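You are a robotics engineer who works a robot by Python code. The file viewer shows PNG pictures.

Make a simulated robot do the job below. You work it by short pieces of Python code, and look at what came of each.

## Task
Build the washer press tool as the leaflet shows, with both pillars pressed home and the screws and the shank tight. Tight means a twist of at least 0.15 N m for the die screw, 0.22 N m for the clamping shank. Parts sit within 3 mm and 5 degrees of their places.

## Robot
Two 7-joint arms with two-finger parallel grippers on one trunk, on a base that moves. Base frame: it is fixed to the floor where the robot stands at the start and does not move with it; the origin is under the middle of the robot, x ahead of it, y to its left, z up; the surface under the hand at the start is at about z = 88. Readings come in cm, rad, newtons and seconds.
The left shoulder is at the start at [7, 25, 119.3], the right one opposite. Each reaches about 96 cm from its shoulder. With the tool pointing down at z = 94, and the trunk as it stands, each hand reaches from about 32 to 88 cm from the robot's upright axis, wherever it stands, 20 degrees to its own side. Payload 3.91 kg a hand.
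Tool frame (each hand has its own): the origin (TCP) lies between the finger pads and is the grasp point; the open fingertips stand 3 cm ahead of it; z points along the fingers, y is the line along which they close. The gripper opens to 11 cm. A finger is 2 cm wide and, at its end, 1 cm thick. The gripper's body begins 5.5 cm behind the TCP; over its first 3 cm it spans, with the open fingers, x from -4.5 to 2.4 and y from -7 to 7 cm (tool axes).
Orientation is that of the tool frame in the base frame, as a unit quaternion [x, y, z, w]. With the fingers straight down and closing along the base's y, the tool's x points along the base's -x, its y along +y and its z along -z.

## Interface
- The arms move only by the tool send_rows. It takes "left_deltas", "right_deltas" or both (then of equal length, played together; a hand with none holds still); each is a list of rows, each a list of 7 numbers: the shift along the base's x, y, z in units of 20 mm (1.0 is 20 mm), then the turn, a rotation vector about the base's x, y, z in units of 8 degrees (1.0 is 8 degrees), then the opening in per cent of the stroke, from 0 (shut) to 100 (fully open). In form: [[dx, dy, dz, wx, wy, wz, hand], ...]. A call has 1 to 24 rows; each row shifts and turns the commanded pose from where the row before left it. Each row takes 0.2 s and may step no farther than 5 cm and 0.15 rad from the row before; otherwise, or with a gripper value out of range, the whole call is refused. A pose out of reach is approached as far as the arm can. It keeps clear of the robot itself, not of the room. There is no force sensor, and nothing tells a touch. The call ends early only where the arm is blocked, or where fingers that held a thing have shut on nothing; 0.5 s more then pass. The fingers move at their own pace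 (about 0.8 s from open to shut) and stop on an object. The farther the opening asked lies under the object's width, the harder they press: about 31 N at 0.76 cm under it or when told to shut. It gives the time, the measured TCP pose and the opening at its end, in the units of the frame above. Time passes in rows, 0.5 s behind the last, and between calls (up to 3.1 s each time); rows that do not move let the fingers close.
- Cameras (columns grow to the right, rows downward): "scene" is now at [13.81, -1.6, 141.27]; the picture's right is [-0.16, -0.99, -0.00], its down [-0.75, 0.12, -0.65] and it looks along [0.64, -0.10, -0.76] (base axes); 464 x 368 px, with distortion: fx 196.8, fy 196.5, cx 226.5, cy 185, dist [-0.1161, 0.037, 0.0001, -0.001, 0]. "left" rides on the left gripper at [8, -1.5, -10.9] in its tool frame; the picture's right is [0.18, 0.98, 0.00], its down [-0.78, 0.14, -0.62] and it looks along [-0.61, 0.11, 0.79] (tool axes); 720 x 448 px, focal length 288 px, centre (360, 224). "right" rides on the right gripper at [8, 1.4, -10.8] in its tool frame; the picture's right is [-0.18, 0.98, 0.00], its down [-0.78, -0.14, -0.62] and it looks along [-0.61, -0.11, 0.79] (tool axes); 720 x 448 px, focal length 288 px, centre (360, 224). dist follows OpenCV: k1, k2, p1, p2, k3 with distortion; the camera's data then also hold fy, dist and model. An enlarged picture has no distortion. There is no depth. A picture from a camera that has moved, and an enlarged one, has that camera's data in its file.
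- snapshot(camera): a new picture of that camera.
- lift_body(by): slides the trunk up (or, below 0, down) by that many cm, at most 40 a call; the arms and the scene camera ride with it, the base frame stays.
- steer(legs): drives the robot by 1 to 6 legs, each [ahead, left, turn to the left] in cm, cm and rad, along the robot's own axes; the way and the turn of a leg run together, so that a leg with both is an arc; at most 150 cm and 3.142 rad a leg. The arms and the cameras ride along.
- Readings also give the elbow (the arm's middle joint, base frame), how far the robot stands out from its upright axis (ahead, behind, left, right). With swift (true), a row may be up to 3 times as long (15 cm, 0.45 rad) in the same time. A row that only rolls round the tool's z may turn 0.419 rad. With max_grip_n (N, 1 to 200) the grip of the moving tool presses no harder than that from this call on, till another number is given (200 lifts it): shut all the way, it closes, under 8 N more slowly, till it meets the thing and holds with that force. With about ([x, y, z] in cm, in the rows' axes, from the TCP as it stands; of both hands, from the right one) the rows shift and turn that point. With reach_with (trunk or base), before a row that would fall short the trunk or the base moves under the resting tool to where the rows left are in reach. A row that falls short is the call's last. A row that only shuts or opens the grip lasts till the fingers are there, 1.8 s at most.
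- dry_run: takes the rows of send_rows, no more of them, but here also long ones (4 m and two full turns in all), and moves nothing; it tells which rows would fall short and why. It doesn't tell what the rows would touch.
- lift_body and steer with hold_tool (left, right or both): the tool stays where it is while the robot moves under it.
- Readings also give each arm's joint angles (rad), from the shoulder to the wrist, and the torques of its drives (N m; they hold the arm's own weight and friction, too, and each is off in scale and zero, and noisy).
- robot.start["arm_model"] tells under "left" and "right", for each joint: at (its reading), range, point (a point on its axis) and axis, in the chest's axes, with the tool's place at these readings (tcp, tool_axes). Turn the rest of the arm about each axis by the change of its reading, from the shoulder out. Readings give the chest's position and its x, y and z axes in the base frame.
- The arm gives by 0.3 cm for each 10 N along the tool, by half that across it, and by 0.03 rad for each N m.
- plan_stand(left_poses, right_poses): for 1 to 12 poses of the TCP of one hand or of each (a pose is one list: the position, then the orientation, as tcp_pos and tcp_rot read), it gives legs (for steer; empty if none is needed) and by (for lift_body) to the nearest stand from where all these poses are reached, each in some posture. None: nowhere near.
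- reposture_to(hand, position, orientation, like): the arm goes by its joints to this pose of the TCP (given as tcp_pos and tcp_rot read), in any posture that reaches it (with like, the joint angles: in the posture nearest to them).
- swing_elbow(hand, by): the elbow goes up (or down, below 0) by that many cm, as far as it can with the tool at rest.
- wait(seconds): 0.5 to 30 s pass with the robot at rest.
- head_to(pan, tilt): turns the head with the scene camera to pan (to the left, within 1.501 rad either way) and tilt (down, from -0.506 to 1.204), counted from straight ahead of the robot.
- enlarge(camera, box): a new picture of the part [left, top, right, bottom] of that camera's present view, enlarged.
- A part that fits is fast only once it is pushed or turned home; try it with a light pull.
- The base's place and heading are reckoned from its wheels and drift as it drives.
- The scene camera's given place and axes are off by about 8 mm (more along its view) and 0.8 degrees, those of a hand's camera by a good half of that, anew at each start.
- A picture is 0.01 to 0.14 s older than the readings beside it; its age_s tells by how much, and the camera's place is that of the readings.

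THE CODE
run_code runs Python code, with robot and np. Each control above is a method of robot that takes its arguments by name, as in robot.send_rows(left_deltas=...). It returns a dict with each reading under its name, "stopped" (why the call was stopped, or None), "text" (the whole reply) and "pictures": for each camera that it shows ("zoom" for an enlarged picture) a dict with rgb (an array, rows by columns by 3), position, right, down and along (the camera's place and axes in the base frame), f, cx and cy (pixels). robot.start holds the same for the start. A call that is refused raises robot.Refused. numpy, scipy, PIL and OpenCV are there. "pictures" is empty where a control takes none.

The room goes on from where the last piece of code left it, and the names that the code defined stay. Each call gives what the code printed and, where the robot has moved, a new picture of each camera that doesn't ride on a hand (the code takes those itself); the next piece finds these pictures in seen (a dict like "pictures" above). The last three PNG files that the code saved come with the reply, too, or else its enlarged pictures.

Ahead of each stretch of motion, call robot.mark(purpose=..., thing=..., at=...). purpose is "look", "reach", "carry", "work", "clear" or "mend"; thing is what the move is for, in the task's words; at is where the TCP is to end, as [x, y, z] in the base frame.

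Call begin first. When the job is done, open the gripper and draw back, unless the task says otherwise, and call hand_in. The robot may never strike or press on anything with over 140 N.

Request:
begin()

```text
The code runs in /workdir/runs/start0.
t: 0.0
left_tcp_pos: [49.69, -6.19, 118.06]
left_tcp_rot: [0.0, 1.0, 0.001, -0.001]
left_finger_gap: 11.01
left_joint angles: [1.733, 0.159, -1.288, 1.646, -1.384, 1.861, -1.604]
left_joint torques: [23.31, 2.81, 10.1, -0.73, 0.16, 0.0, 0.09]
left_elbow: [46.11, 29.33, 126.37]
right_tcp_pos: [43.64, -46.81, 120.96]
right_tcp_rot: [0.0, 1.0, 0.001, -0.001]
right_finger_gap: 11.0
right_joint angles: [-0.031, 1.993, 0.309, 1.934, -1.08, 1.653, -2.683]
right_joint torques: [10.29, 14.46, 6.95, -4.62, -0.07, -0.05, 0.13]
right_elbow: [9.5, -61.27, 136.15]
trunk travel left (down, up): [-62.8, 31.2]
robot x, y, heading: [-0.3, 0.28, -0.006]
stands out: [54.8, 29.0, 35.9, 69.9]
chest position: [0.36, -0.13, 119.27]
chest axes: [[1.0, 0.0, -0.0033], [0.0, 1.0, 0.0018], [0.0033, -0.0018, 1.0]]
head pan, tilt: [-0.159, 0.859]
at 0 s; pictures: scene
```

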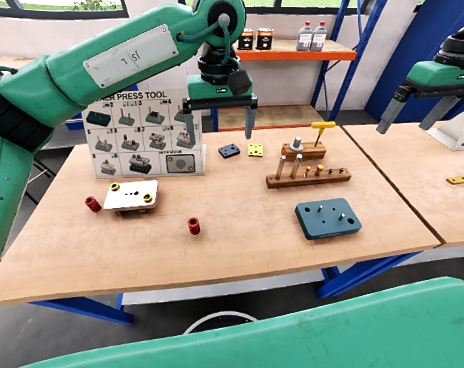

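```python
from PIL import Image
print(robot.start.keys())
print(robot.start['arm_model'])
r=robot.enlarge(camera='scene',box=[80,80,210,185])
print(r['text'])
p=r['pictures']['zoom']
print({k:v for k,v in p.items() if k!='rgb'}, p['rgb'].shape)
r=robot.enlarge(camera='scene',box=[255,110,375,200])
r=robot.enlarge(camera='scene',box=[75,165,215,245])
```

```text
dict_keys(['stopped', 'text', 't', 'left_tcp_pos', 'left_tcp_rot', 'left_finger_gap', 'left_joint angles', 'left_joint torques', 'left_elbow', 'right_tcp_pos', 'right_tcp_rot', 'right_finger_gap', 'right_joint angles', 'right_joint torques', 'right_elbow', 'trunk travel left (down, up)', 'robot x, y, heading', 'stands out', 'chest position', 'chest axes', 'head pan, tilt', 'pictures', 'arm_model'])
{'left': {'at': [1.73329, 0.15795, -1.28858, 1.64567, -1.3837, 1.86087, -1.60413], 'range': [[-1.15192, 2.96706], [-0.40143, 2.56563], [-2.56563, 2.56563], [0.03491, 2.51327], [-2.86234, 2.86234], [-2.00713, 2.00713], [-3.00197, 3.00197]], 'point': [[6.61, 17.66, 0.02], [6.61, 25.22, 0.01], [18.3, 27.11, 1.96], [45.78, 29.63, 7.12], [48.09, 18.47, 10.9], [48.84, -5.61, 18.16], [48.88, -5.62, 12.66]], 'axis': [[0.0, -1.0, 0.0018], [-0.165, 0.0018, 0.9863], [-0.974, -0.1577, -0.1627], [0.2017, -0.2767, -0.9395], [-0.03, 0.9571, -0.2883], [0.9994, 0.0333, 0.0068], [-0.0068, 0.0023, 1.0]], 'slides': [False, False, False, False, False, False, False], 'tcp': [48.97, -5.65, -0.84], 'tool_axes': [[-1.0, 0.0, -0.0068], [0.0, 1.0, -0.0023], [0.0068, -0.0023, -1.0]]}, 'right': {'at': [-0.03229, 1.99299, 0.30875, 1.93452, -1.08088, 1.65352, -2.68344], 'range': [[-1.15192, 2.96706], [-0.40143, 2.56563], [-2.56563, 2.56563], [0.03491, 2.51327], [-2.86234, 2.86234], [-2.00713, 2.00713], [-3.00197, 3.00197]], 'point': [[6.61, -17.22,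 0.09], [6.61, -24.78, 0.1], [6.75, -35.72, 5.04], [9.0, -60.99, 17.05], [20.29, -57.38, 19.02], [42.76, -46.28, 21.2], [42.79, -46.3, 15.7]], 'axis': [[0.0, -1.0, 0.0018], [-0.9996, 0.0001, 0.029], [0.0119, -0.9114, 0.4113], [-0.2786, 0.392, 0.8768], [0.8933, 0.4411, 0.0866], [-0.4424, 0.8968, -0.0048], [0.0056, -0.0026, -1.0]], 'slides': [False, False, False, False, False, False, False], 'tcp': [42.87, -46.33, 2.2], 'tool_axes': [[-1.0, -0.0001, -0.0056], [-0.0001, 1.0, -0.0026], [0.0056, -0.0026, -1.0]]}}
3.27 times; it has an f, cx and cy of its own
{'position': array([ 13.81,  -1.6 , 141.27]), 'right': array([-0.1588, -0.9873, -0.0013]), 'down': array([-0.7499,  0.1214, -0.6503]), 'along': array([ 0.6422, -0.1023, -0.7597]), 'f': 643.2, 'cx': 518.0, 'cy': 373.0, 'age_s': 0.023} (374, 464, 3)
at 0 s; pictures: 002_zoom.png, 003_zoom.png, 004_zoom.png
```

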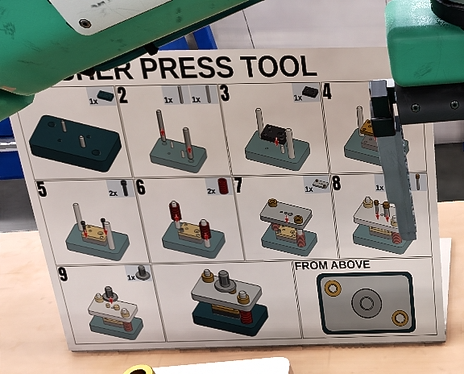

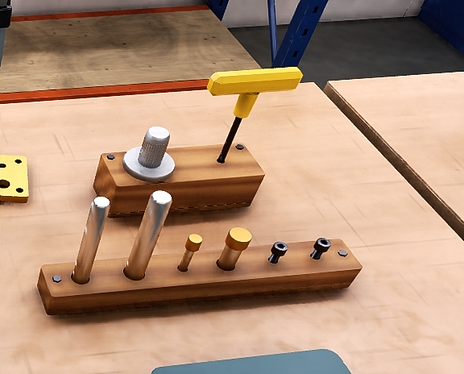

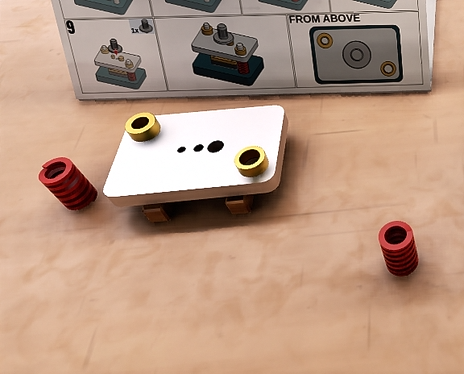

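```python
import cv2
def zoom(cam,box):
    return robot.enlarge(camera=cam,box=list(box))['pictures']['zoom']
def save(name,*ims,cols=2,scale=1):
    ims=[i['rgb'] if isinstance(i,dict) else i for i in ims]
    ims=[cv2.resize(i,None,fx=scale,fy=scale,interpolation=cv2.INTER_CUBIC) if scale!=1 else i for i in ims]
    h=max(i.shape[0] for i in ims); w=max(i.shape[1] for i in ims)
    cols=min(cols,len(ims)); rows=(len(ims)+cols-1)//cols
    M=np.zeros((rows*h,cols*w,3),np.uint8)
    for k,i in enumerate(ims):
        M[(k//cols)*h:(k//cols)*h+i.shape[0],(k%cols)*w:(k%cols)*w+i.shape[1]]=i
    Image.fromarray(M).save(name)
zs=[zoom('scene',b) for b in ([80,95,145,135],[135,95,200,135],[83,122,148,162],[138,122,203,162],[86,145,151,185],[140,145,205,185])]
save('a.png',*zs,scale=1.7)
L=robot.snapshot(camera='left')['pictures']['left']; R=robot.snapshot(camera='right')['pictures']['right']
save('b.png',L,R,cols=1,scale=1.3)
print({k:v for k,v in L.items() if k!='rgb'})
```

```text
{'position': array([ 41.77,  -7.57, 128.97]), 'right': array([-1.767e-01,  9.843e-01,  7.000e-04]), 'down': array([0.7762, 0.1389, 0.615 ]), 'along': array([ 0.6052,  0.1092, -0.7885]), 'f': 288.5, 'cx': 360.0, 'cy': 224.0, 'age_s': 0.033}
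at 0 s; pictures: a.png, b.png
```

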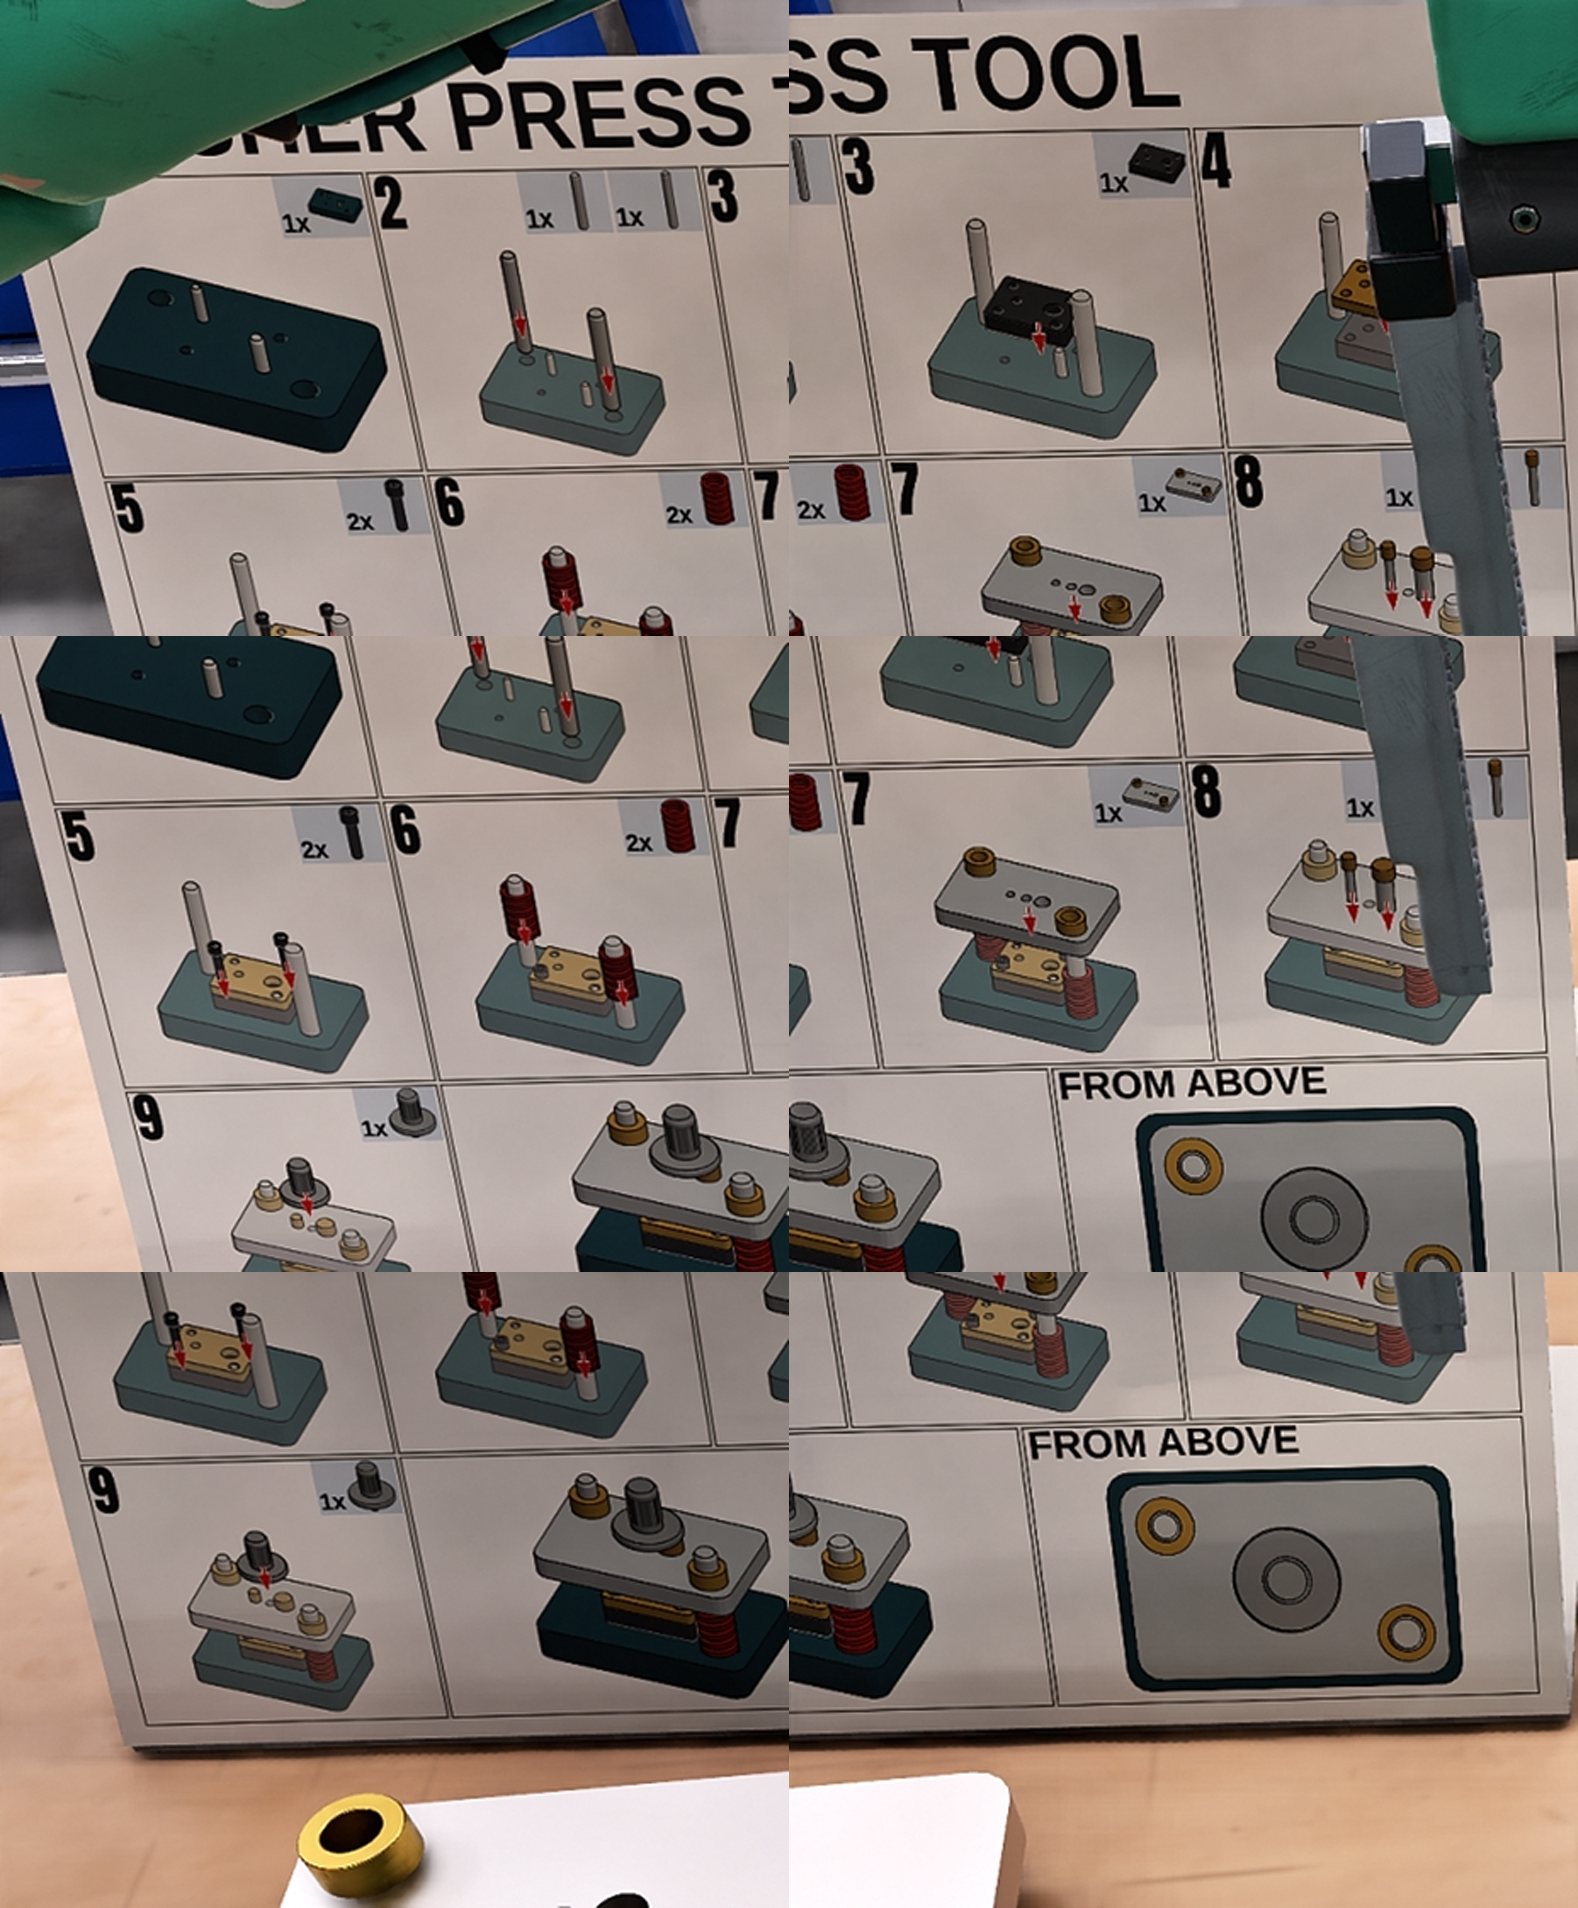

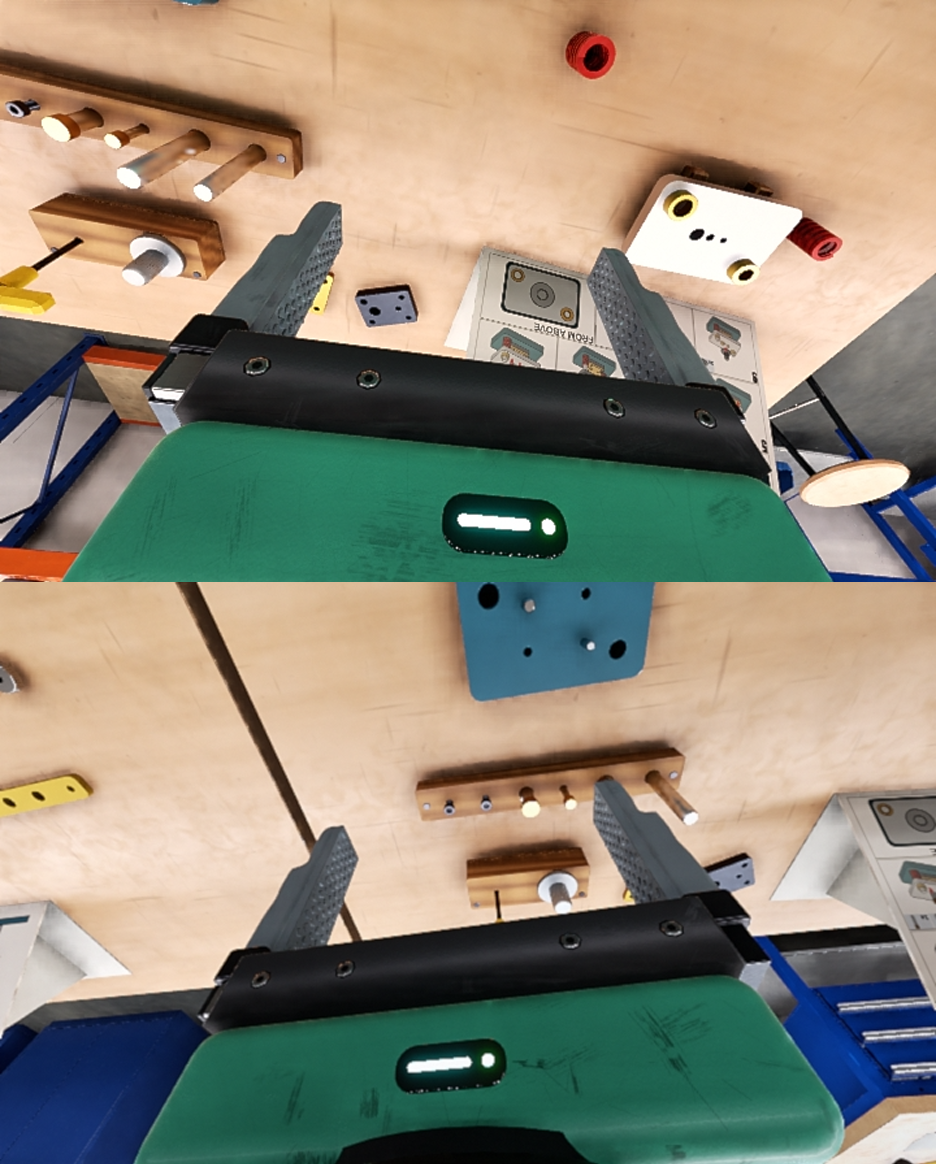

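```python
S={}
S['base']=zoom('scene',[290,185,370,249])
S['plates']=zoom('scene',[212,128,272,176])
S['rackL']=zoom('scene',[260,140,320,195])
S['rackR']=zoom('scene',[298,148,358,196])
S['rack2']=zoom('scene',[275,112,345,168])
S['top']=zoom('scene',[98,170,165,224])
save('a.png',S['base'],S['plates'],S['rackL'],S['rackR'],scale=2)
save('b.png',S['rack2'],S['top'],scale=2)
for k,v in S.items(): print(k,v['f'],v['cx'],v['cy'],v['rgb'].shape)
```

```text
base 1019.8 -333.7 8.8 (374, 464, 3)
plates 1499.8 111.2 442.2 (374, 464, 3)
rackL 1294.0 -196.5 306.0 (374, 464, 3)
rackR 1377.3 -509.0 283.2 (374, 464, 3)
rack2 1192.3 -296.6 473.0 (374, 464, 3)
top 1255.5 860.6 105.9 (374, 464, 3)
at 0 s; pictures: a.png, b.png
```

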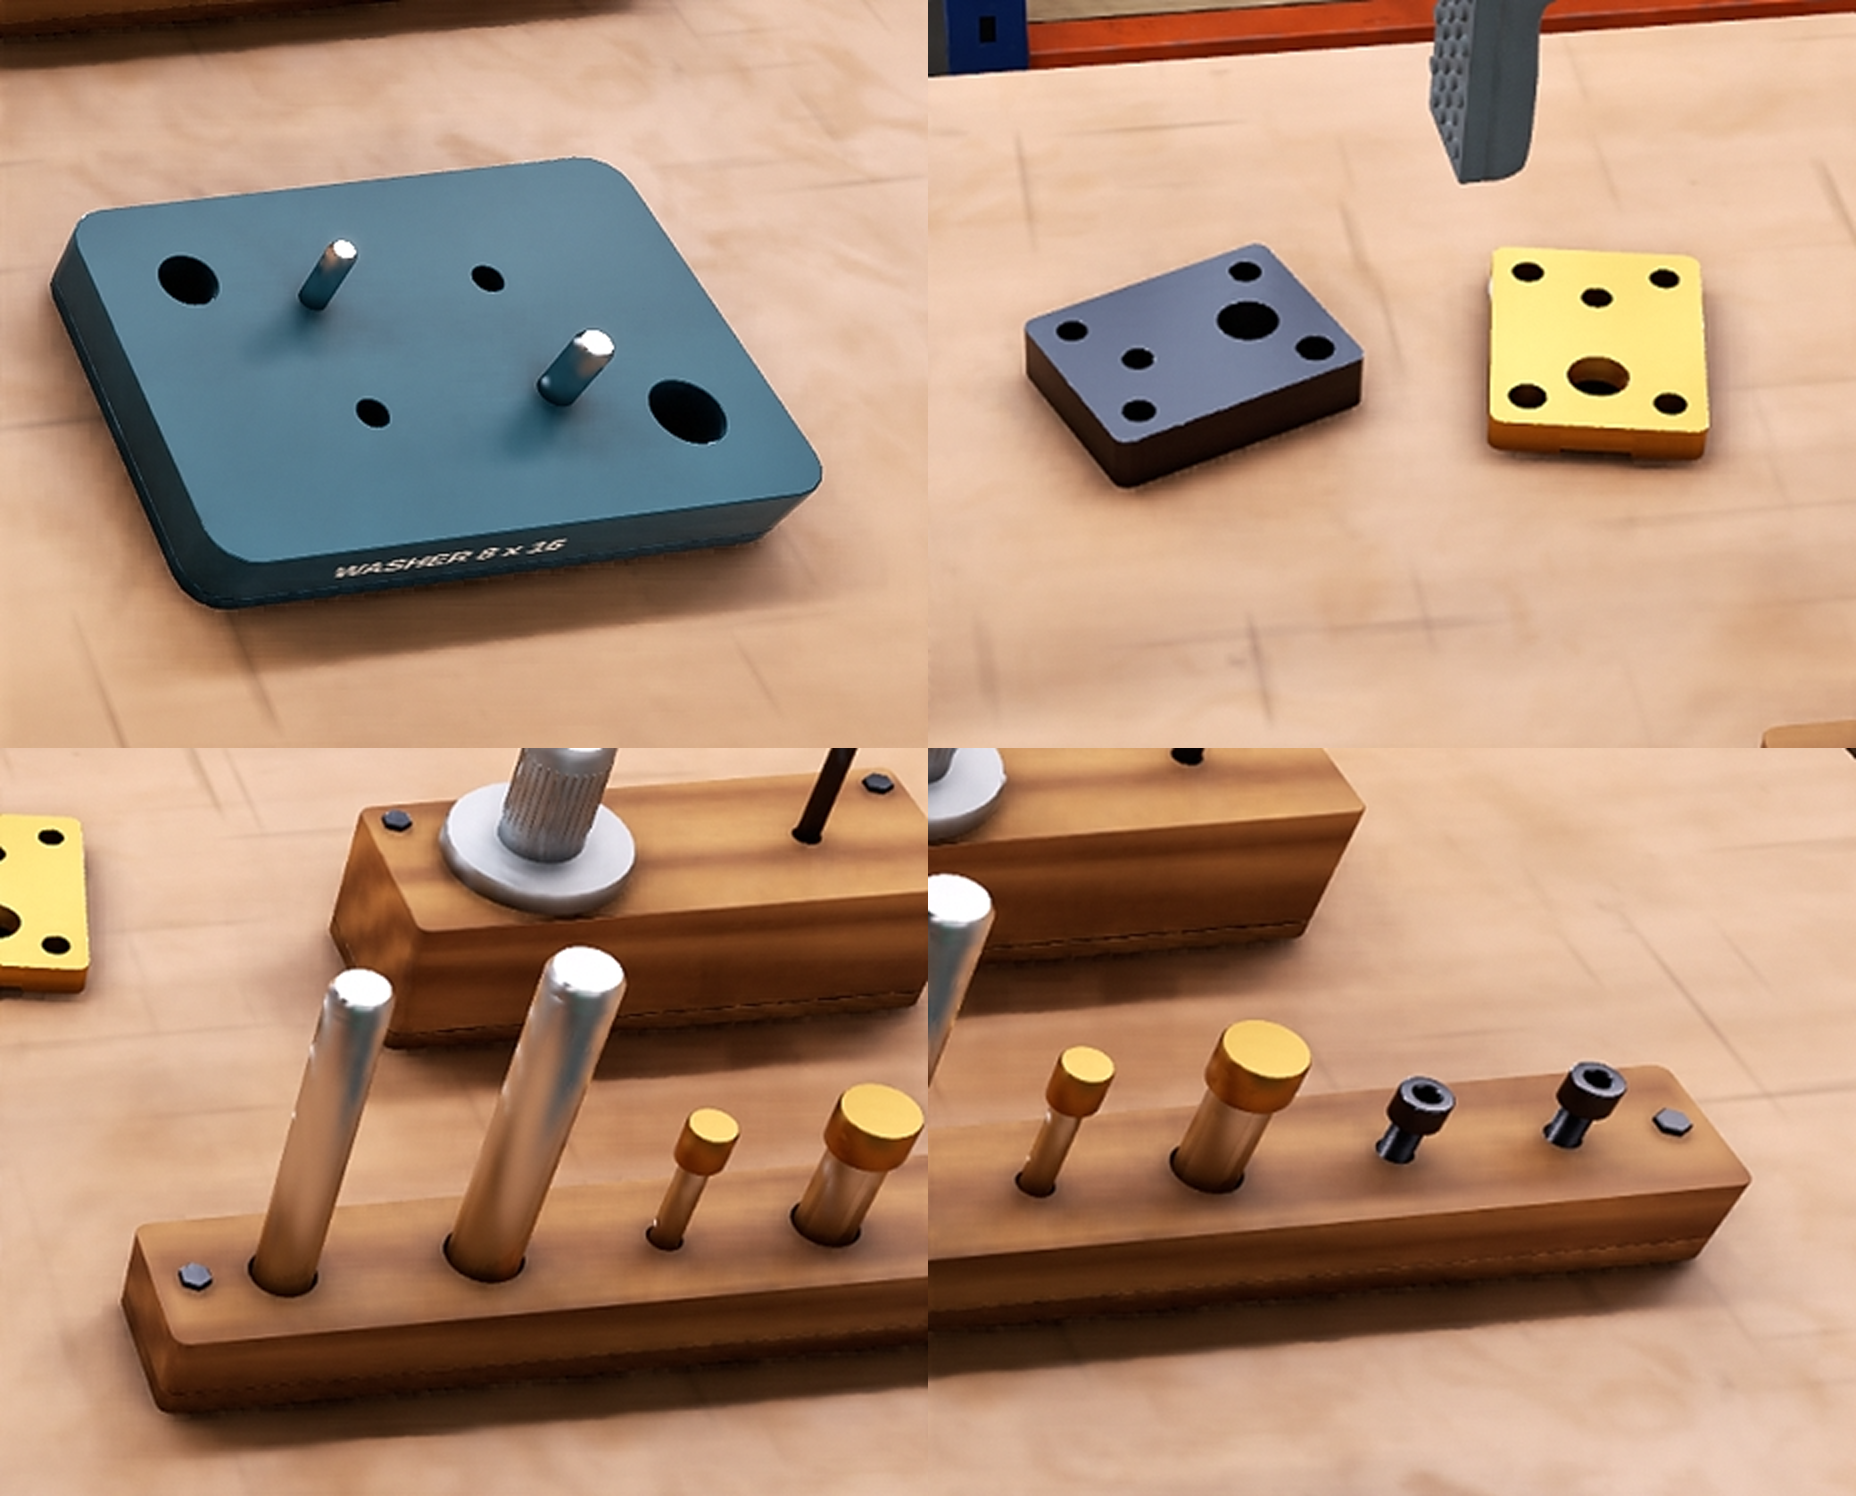

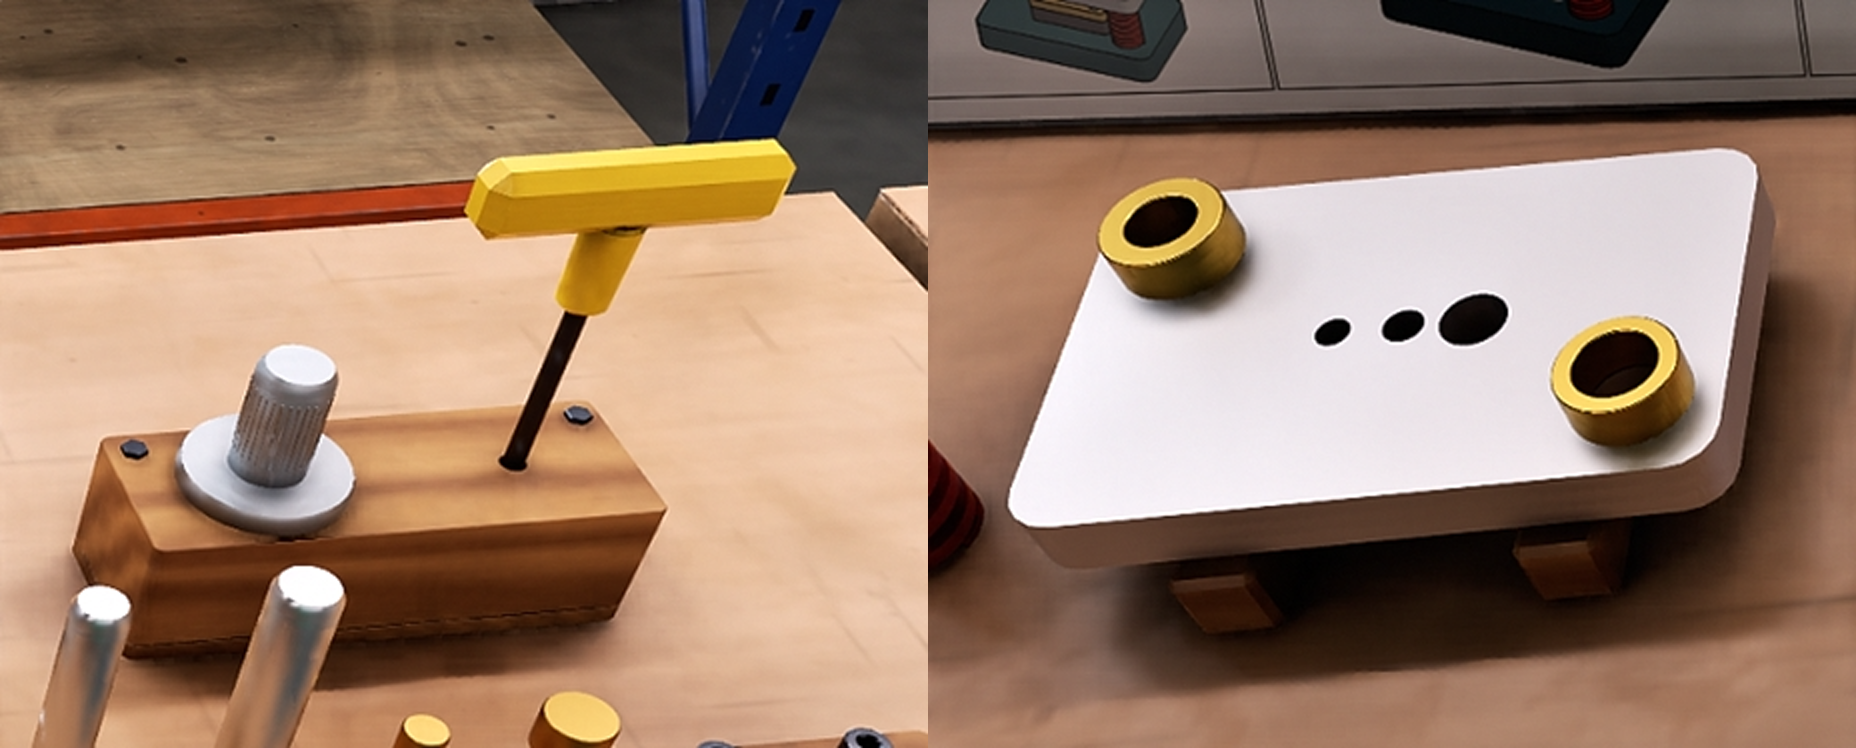

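```python
def ray(p,u,v):
    d=np.array(p['along'])+np.array(p['right'])*(u-p['cx'])/p['f']+np.array(p['down'])*(v-p['cy'])/p['f']
    return np.array(p['position'],float),d/np.linalg.norm(d)
def onz(p,u,v,z):
    o,d=ray(p,u,v); return o+d*(z-o[2])/d[2]
def proj(p,X):
    d=np.array(X,float)-p['position']
    return np.stack([p['cx']+p['f']*(d@p['right'])/(d@p['along']),p['cy']+p['f']*(d@p['down'])/(d@p['along'])],-1)
def tri(rays):
    A=np.zeros((3,3));b=np.zeros(3)
    for o,d in rays:
        M=np.eye(3)-np.outer(d,d);A+=M;b+=M@o
    X=np.linalg.solve(A,b)
    return X,[float(np.linalg.norm(np.cross(X-o,d))) for o,d in rays]
np.set_printoptions(precision=3,suppress=True,linewidth=150)
R0={};L0={}
R0['base']=zoom('right',[340,0,510,106])
R0['rackA']=zoom('right',[310,120,450,207])
R0['rackB']=zoom('right',[420,115,560,202])
R0['rack2']=zoom('right',[345,190,475,271])
save('a.png',R0['base'],R0['rackA'],R0['rackB'],R0['rack2'],scale=1.3)
L0['rackA']=zoom('left',[0,45,140,132])
L0['rackB']=zoom('left',[80,65,240,165])
L0['rack2']=zoom('left',[0,140,180,252])
L0['plates']=zoom('left',[220,195,340,270])
L0['top']=zoom('left',[475,120,655,232])
L0['spring']=zoom('left',[395,5,515,80])
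save('b.png',*L0.values(),scale=1.3)
for k,v in R0.items(): print(k,v['f'],v['cx'],v['cy'],v['rgb'].shape)
```

```text
base 1219.5 85.3 946.7 (448, 720, 3)
rackA 1483.9 257.1 535.1 (448, 720, 3)
rackB 1483.9 -308.6 560.9 (448, 720, 3)
rack2 1595.9 83.5 188.0 (448, 720, 3)
at 0 s; pictures: a.png, b.png
```

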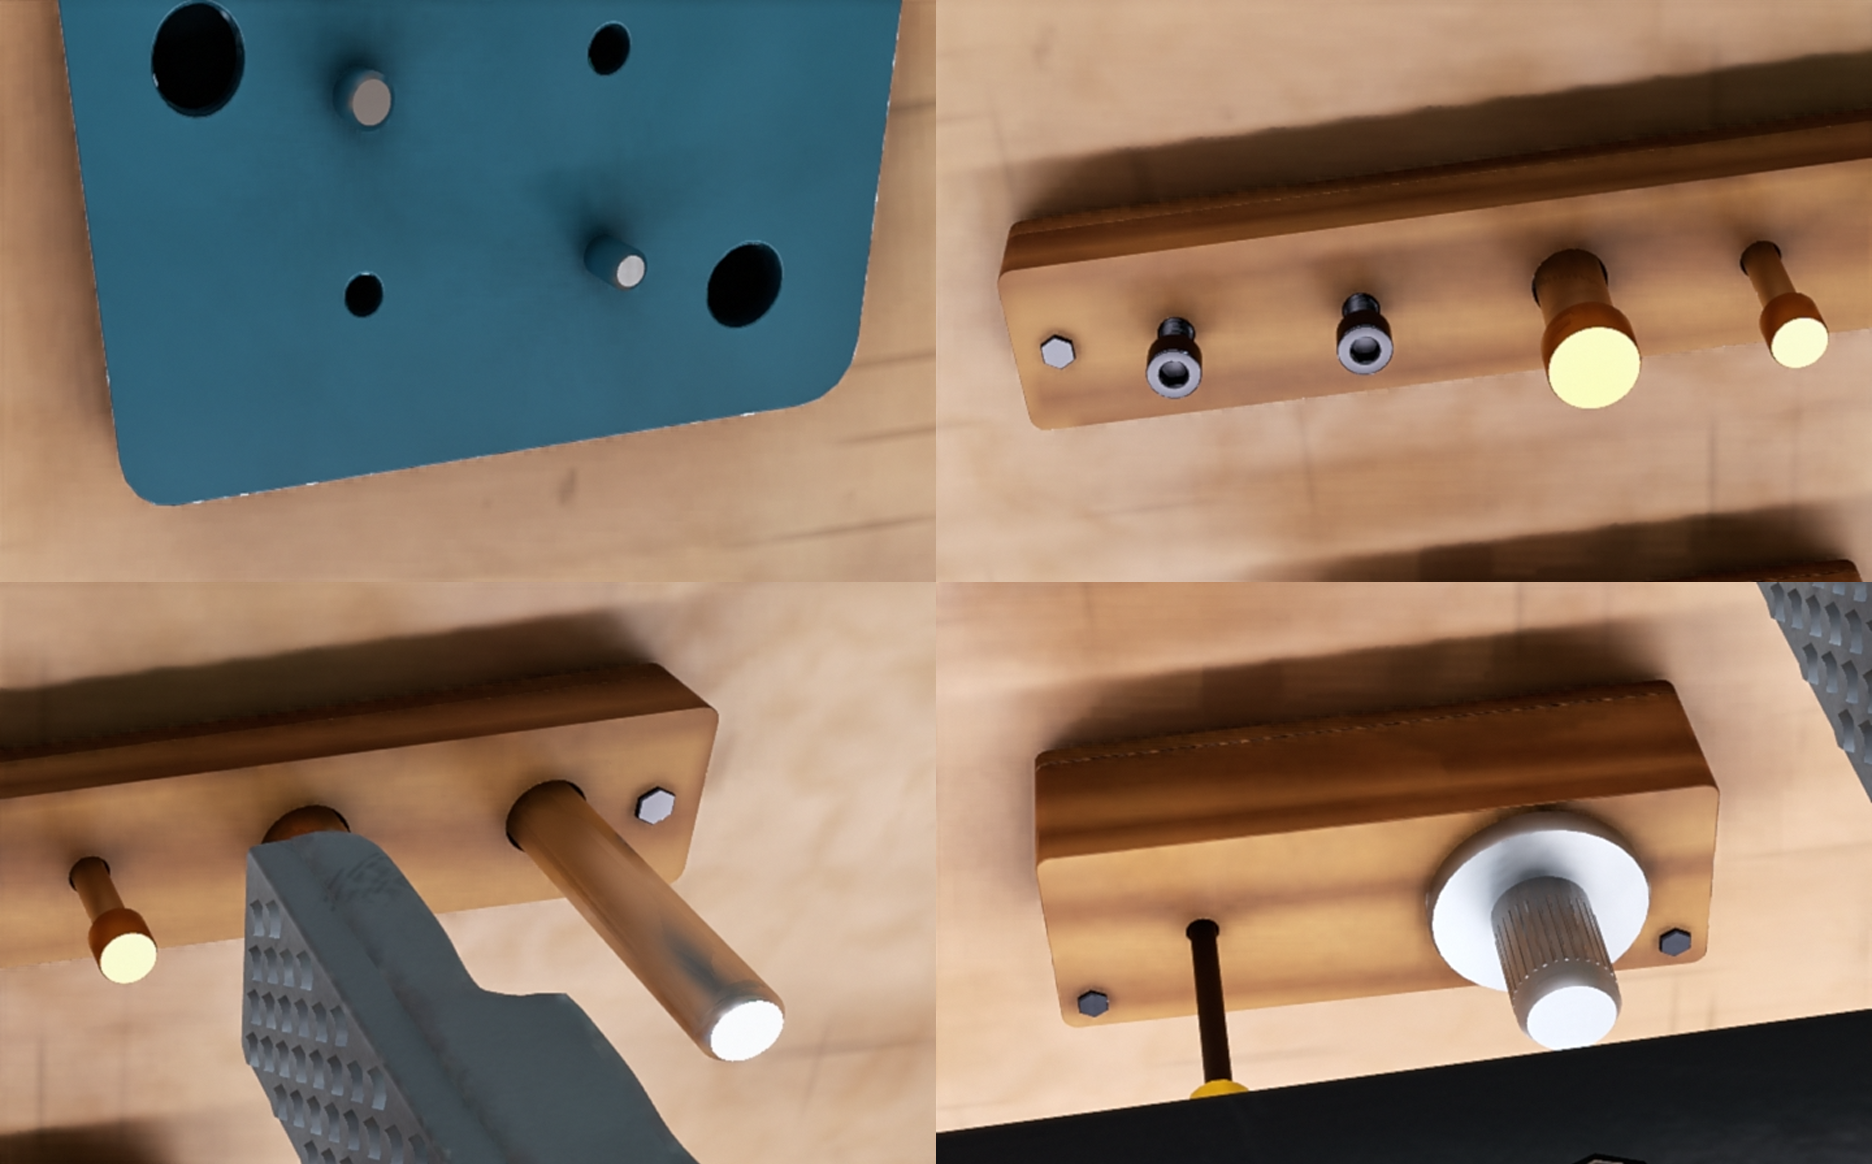

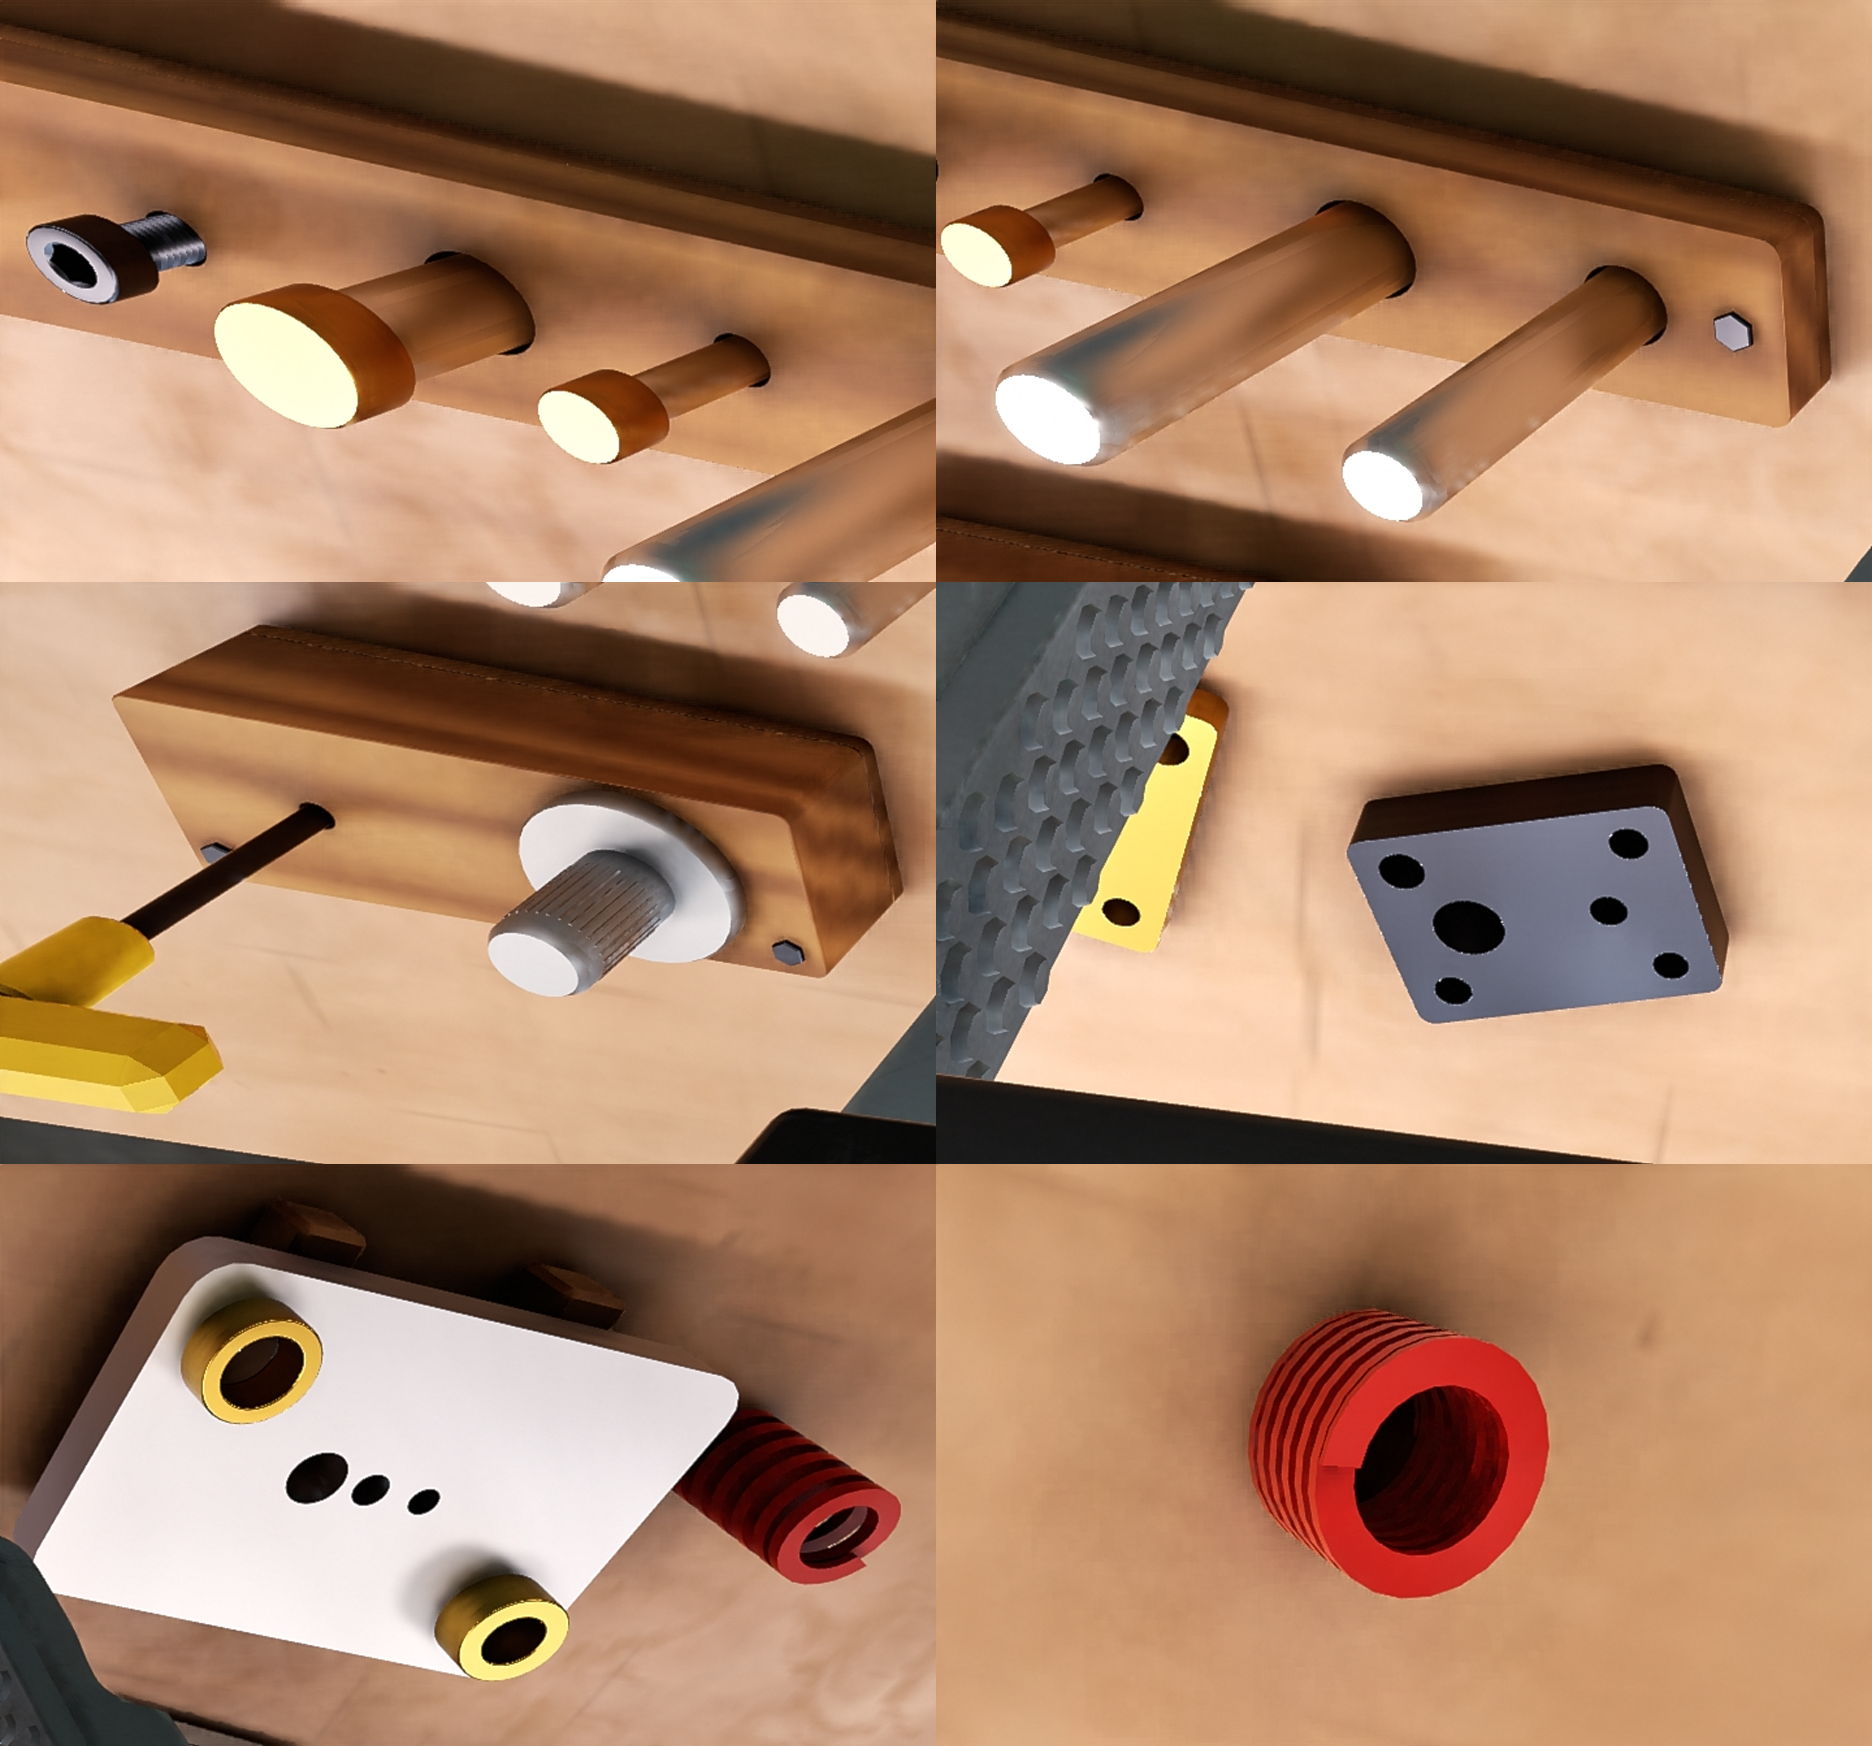

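```python
from scipy.spatial.transform import Rotation as Rot
from scipy.optimize import least_squares
from scipy import ndimage as ndi
def edge_ellipse(p,u,v,rmin,rmax,sign=None,n=72,chan=None,angs=None):
    # radial edge search round (u,v); returns ellipse centre
    g=p['rgb'].astype(float)
    g=g.mean(2) if chan is None else g@np.array(chan,float)
    g=ndi.gaussian_filter(g,0.7)
    for it in range(2):
        pts=[]
        rs=np.arange(rmin,rmax,0.25)
        for a in (np.linspace(0,2*np.pi,n,endpoint=False) if angs is None else angs):
            s=ndi.map_coordinates(g,[v+rs*np.sin(a),u+rs*np.cos(a)],order=1,mode='nearest')
            d=np.gradient(ndi.gaussian_filter1d(s,2))
            d=np.abs(d) if sign is None else d*sign
            k=np.argmax(d); pts.append([u+rs[k]*np.cos(a),v+rs[k]*np.sin(a)])
        pts=np.array(pts,np.float32)
        best=None; rng=np.random.default_rng(0)
        def res(e,pts):
            (cx,cy),(A,B),t=e;t=np.radians(t)
            q=(pts-[cx,cy])@np.array([[np.cos(t),-np.sin(t)],[np.sin(t),np.cos(t)]])
            rr=np.hypot(q[:,0]/(A/2+1e-6),q[:,1]/(B/2+1e-6))
            return np.abs(1-1/(rr+1e-9))*np.hypot(*q.T)
        for _ in range(200):
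            e=cv2.fitEllipse(pts[rng.choice(len(pts),6,replace=False)])
            m=res(e,pts)<0.7
            if best is None or m.sum()>best.sum(): best=m
        e=cv2.fitEllipse(pts[best]); u,v=e[0]
    return e,best.mean(),pts[best]
OBS=[]  # (name, cam, pic, u, v, sigma)
def add(name,cam,p,u,v,sig=1.0):
    OBS.append((name,cam,{k:p[k] for k in p if k!='rgb'},u,v,sig))
def addE(name,cam,p,u,v,rmin,rmax,sign,sig=0.6,**k):
    e,q,_=edge_ellipse(p,u,v,rmin,rmax,sign,**k)
    d=np.hypot(e[0][0]-u,e[0][1]-v)
    ok=q>0.55 and d<2.5
    print(name,cam,np.round(e[0],1),np.round(e[1],1),round(q,2),round(d,1),'' if ok else 'MANUAL')
    if ok: add(name,cam,p,*e[0],sig)
    else: add(name,cam,p,u,v,1.2)
def T(x,y,s,w,h): return ((x%w+0.5)/s-0.5,(y%h+0.5)/s-0.5)
sc=lambda x,y:T(x,y,2,928,748); hc=lambda x,y:T(x,y,1.3,936,582)
for n,k,xy,r,sg in [('hA','base',(188,280),20,1),('hB','base',(687,411),25,1),('sF','base',(487,278),12,1),('sN','base',(372,412),12,1),('dwA','base',(344,247),8,-1),('dwB','base',(596,342),11,-1),
 ('d1','plates',(1071,330),10,1),('d2','plates',(1138,410),11,1),('d3','plates',(1244,271),10,1),('d4','plates',(1314,347),12,1),('ds','plates',(1137,358),11,1),('db','plates',(1247,320),19,1),
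 ('y1','plates',(1527,271),11,1),
 ('pA','rackL',(361,987),18,-1),('pB','rackL',(586,970),21,-1),('b1L','rackL',(195,1274),10,-1),('b2L','rackL',(397,819),10,1),
 ('uS','rackR',(1087,1066),16,-1),('uB','rackR',(1267,1049),25,-1),('sc1','rackR',(1427,1093),9,1),('sc2','rackR',(1599,1079),9,1),('b1R','rackR',(1672,1121),12,1),
 ('sh','rack2',(301,365),21,-1),('b2R','rack2',(578,413),10,1),
 ('bA','top',(1161,222),22,1),('bB','top',(1614,365),26,1),('ts','top',(1332,331),12,1),('tm','top',(1402,325),13,1),('tb','top',(1473,319),21,1)]:
    addE(n,'scene',S[k],*sc(*xy),2,r,sg)
for n,k,xy,r,sg in [('hA','base',(744,284),42,1),('hB','base',(198,59),50,1),('sF','base',(364,295),22,1),('sN','base',(609,48),26,1),('dwA','base',(630,271),14,-1),('dwB','base',(371,102),22,-1),
 ('b1R','rackA',(1057,352),16,-1),('sc2','rackA',(1173,374),15,1),('sc1','rackA',(1364,350),15,1),('uB','rackA',(1594,367),42,-1),('uS','rackA',(1799,342),27,-1),
 ('b1L','rackB',(656,806),18,-1),('pA','rackB',(747,1030),34,-1),('b2R','rack2',(1093,1004),16,1),('b2L','rack2',(1675,943),16,1),('sh','rack2',(1571,1017),40,-1)]:
    addE(n,'right',R0[k],*hc(*xy),4,r,sg)
for n,k,xy,r,sg in [('sc1','rackA',(72,264),25,1),('uB','rackA',(286,365),72,-1),('uS','rackA',(579,427),42,-1),('pB','rackB',(1048,419),52,-1),('pA','rackB',(1382,485),40,-1),('b1L','rackB',(1731,333),20,-1),
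 ('sh','rack2',(533,963),42,-1),('b2L','rack2',(788,953),16,1),
 ('d1','plates',(1670,965),18,1),('d2','plates',(1628,843),19,1),('d3','plates',(1453,990),18,1),('d4','plates',(1401,871),22,1),('ds','plates',(1608,910),19,1),('db','plates',(1468,927),33,1),('y1','plates',(1120,912),19,1),
 ('bB','top',(261,1371),40,1),('bA','top',(514,1639),30,1),('tb','top',(316,1478),30,1),('tm','top',(370,1490),19,1),('ts','top',(423,1501),17,1)]:
    addE(n,'left',L0[k],*hc(*xy),4,r,sg)
for n in dict.fromkeys(o[0] for o in OBS):
    rs=[ray(o[2],o[3],o[4]) for o in OBS if o[0]==n]
    if len(rs)>1:
        X,e=tri(rs);print(n,X,np.round(e,2))
```

```text
hA scene [ 93.7 139.6] [22.5 31.7] 1.0 0.1 
hB scene [343.4 205.5] [26.9 42.6] 1.0 0.3 
sF scene [243.5 138.9] [11.3 17.3] 1.0 0.3 
sN scene [186.  206.1] [12.6 18.1] 1.0 0.5 
dwA scene [171.8 124.3] [ 8.2 11.3] 1.0 1.0 
dwB scene [298.1 170.9] [11.3 16.6] 0.94 0.4 
d1 scene [ 71.5 165.1] [ 9.7 15.4] 1.0 0.4 
d2 scene [105. 205.] [10.9 16.8] 1.0 0.4 
d3 scene [158.2 135.4] [ 9.8 15.7] 1.0 0.5 
d4 scene [193.2 173.6] [12.1 19.1] 1.0 0.6 
ds scene [104.4 179. ] [10.4 15.6] 1.0 0.3 
db scene [159.5 159.9] [19.1 30.6] 1.0 0.3 
y1 scene [299.5 135.6] [ 9.6 15.6] 1.0 0.4 
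pA scene [181.1 119.6] [18.5 28.7] 0.89 0.9 
pB scene [292.6 111.3] [24.1 36.9] 0.74 0.6 
b1L scene [ 97.3 262.7] [10.3 13.7] 0.93 0.0 
b2L scene [198.5  34.4] [14.  16.5] 0.74 0.8 
uS scene [ 79.4 157.8] [16.6 26.4] 1.0 1.0 
uB scene [168.9 150. ] [26.7 44.6] 1.0 0.4 
sc1 scene [249.1 172.8] [ 8.9 15.5] 0.92 0.6 
sc2 scene [334.6 165.1] [ 8.9 14.8] 1.0 0.6 
b1R scene [371.6 186.8] [12.7 19.8] 0.92 0.6 
sh scene [149.8 182.1] [19.6 35.4] 1.0 0.5 
b2R scene [288.6 207.3] [ 9.3 14.8] 0.99 1.1 
bA scene [115.8 110.4] [22.8 39. ] 1.0 0.6 
bB scene [342.7 181.6] [31.3 46. ] 1.0 0.6 
ts scene [201.9 165.7] [11.8 18.7] 1.0 0.5 
tm scene [237.1 162.5] [14.2 22.1] 1.0 0.4 
tb scene [272.2 159.3] [23.4 36. ] 1.0 0.1 
hA right [572.2 219.1] [52.1 69.5] 0.99 0.7 
hB right [151.9  45.6] [71.5 88.7] 0.88 0.5 
sF right [279.5 227. ] [28.4 33.5] 0.99 0.5 
sN right [468.2  37.6] [30.  40.9] 0.94 0.9 
dwA right [484.8 208.1] [19.5 24.9] 1.0 0.4 
dwB right [285.4  78.2] [28.9 36.1] 1.0 0.2 
b1R right [ 93.2 271.2] [21.  23.6] 0.94 0.6 
sc2 right [182.4 287.7] [21.4 23.6] 1.0 0.3 
sc1 right [329.7 269.2] [21.6 23.8] 0.97 0.6 
uB right [506.  282.5] [61.  71.2] 1.0 0.3 
uS right [664.1 263.2] [36.5 44.6] 1.0 0.4 
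b1L right [504.8 172.7] [20.9 28.3] 0.9 0.6 
pA right [574.  344.8] [40.3 60.3] 1.0 0.5 
b2R right [120.2 323.8] [19.9 24.4] 0.83 0.8 
b2L right [567.8 276.5] [20.2 26.2] 0.86 1.2 
sh right [488.6 334.7] [47.6 69.8] 0.83 0.3 
sc1 left [ 54.1 204. ] [23.3 47.2] 0.82 1.6 
uB left [219.6 280.6] [ 67.4 129.5] 1.0 0.2 
uS left [444.7 328. ] [41.5 72.7] 1.0 0.6 
pB left [ 85.7 322.3] [53.  91.7] 0.93 0.4 
pA left [343.1 373.2] [44.  68.4] 1.0 0.3 
b1L left [611.7 255.7] [21.4 28.8] 0.76 0.4 
sh left [409.5 294. ] [39.7 75. ] 1.0 1.1 
b2L left [606.  284.8] [17.2 26.3] 0.82 0.5 
d1 left [564.8 294.6] [19.5 27. ] 1.0 0.3 
d2 left [532.4 201. ] [22.6 30.1] 1.0 0.4 
d3 left [397.4 314. ] [19.8 28.2] 1.0 0.3 
d4 left [357.8 222.2] [25.2 35.6] 1.0 0.3 
ds left [517.  252.6] [20.9 28.9] 1.0 0.5 
db left [409.4 265.3] [39.5 55.5] 1.0 0.3 
y1 left [142.  253.7] [20.1 29.8] 1.0 0.6 
bB left [201.1 160.5] [48.9 70.7] 0.86 1.4 
bA left [394.7 366.8] [31.2 54.1] 0.93 1.7 
tb left [243.4 241.2] [33.6 51.7] 1.0 0.5 
tm left [284.7 250.4] [19.9 31.7] 1.0 0.3 
ts left [325.5 259.5] [16.2 26.6] 1.0 0.4 
hA [ 43.162 -32.054  89.886] [0.14 0.14]
hB [ 36.68  -43.816  90.203] [0.29 0.29]
sF [ 41.707 -40.687  90.14 ] [0.21 0.21]
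sN [ 38.118 -35.205  89.99 ] [0.23 0.23]
dwA [ 41.94  -35.317  92.563] [0.17 0.17]
dwB [ 37.929 -40.569  92.703] [0.26 0.26]
d1 [80.124 -9.779 87.324] [0.16 0.16]
d2 [ 76.394 -11.092  87.347] [0.16 0.16]
d3 [ 82.22  -15.135  87.079] [0.14 0.14]
d4 [ 78.427 -16.438  87.15 ] [0.14 0.14]
ds [ 78.641 -11.421  87.293] [0.15 0.15]
db [ 79.955 -14.795  87.135] [0.14 0.14]
y1 [ 81.837 -23.516  86.262] [0.11 0.11]
pA [ 57.899 -27.004  99.441] [0.17 0.24 0.24]
pB [ 58.181 -33.075  98.92 ] [0.08 0.08]
b1L [ 57.99  -24.557  89.57 ] [0.17 0.18 0.23]
b2L [ 73.563 -35.6    91.463] [0.23 0.37 0.28]
uS [ 57.262 -37.539  93.866] [0.22 0.16 0.24]
uB [ 57.    -42.026  93.955] [0.24 0.15 0.25]
sc1 [ 56.747 -47.019  91.861] [0.27 0.14 0.25]
sc2 [ 56.089 -51.315  92.44 ] [0.05 0.05]
b1R [ 55.962 -54.198  90.588] [0.09 0.09]
sh [ 71.312 -39.101  95.97 ] [0.21 0.34 0.29]
b2R [ 72.103 -50.639  92.062] [0.12 0.12]
bA [61.64  29.984 91.935] [0.24 0.24]
bB [54.912 17.879 91.992] [0.23 0.23]
ts [58.337 25.678 90.551] [0.23 0.23]
tm [58.256 23.923 90.555] [0.23 0.23]
tb [58.17  22.167 90.559] [0.22 0.22]
at 0 s; pictures: none, as the robot has not moved
```

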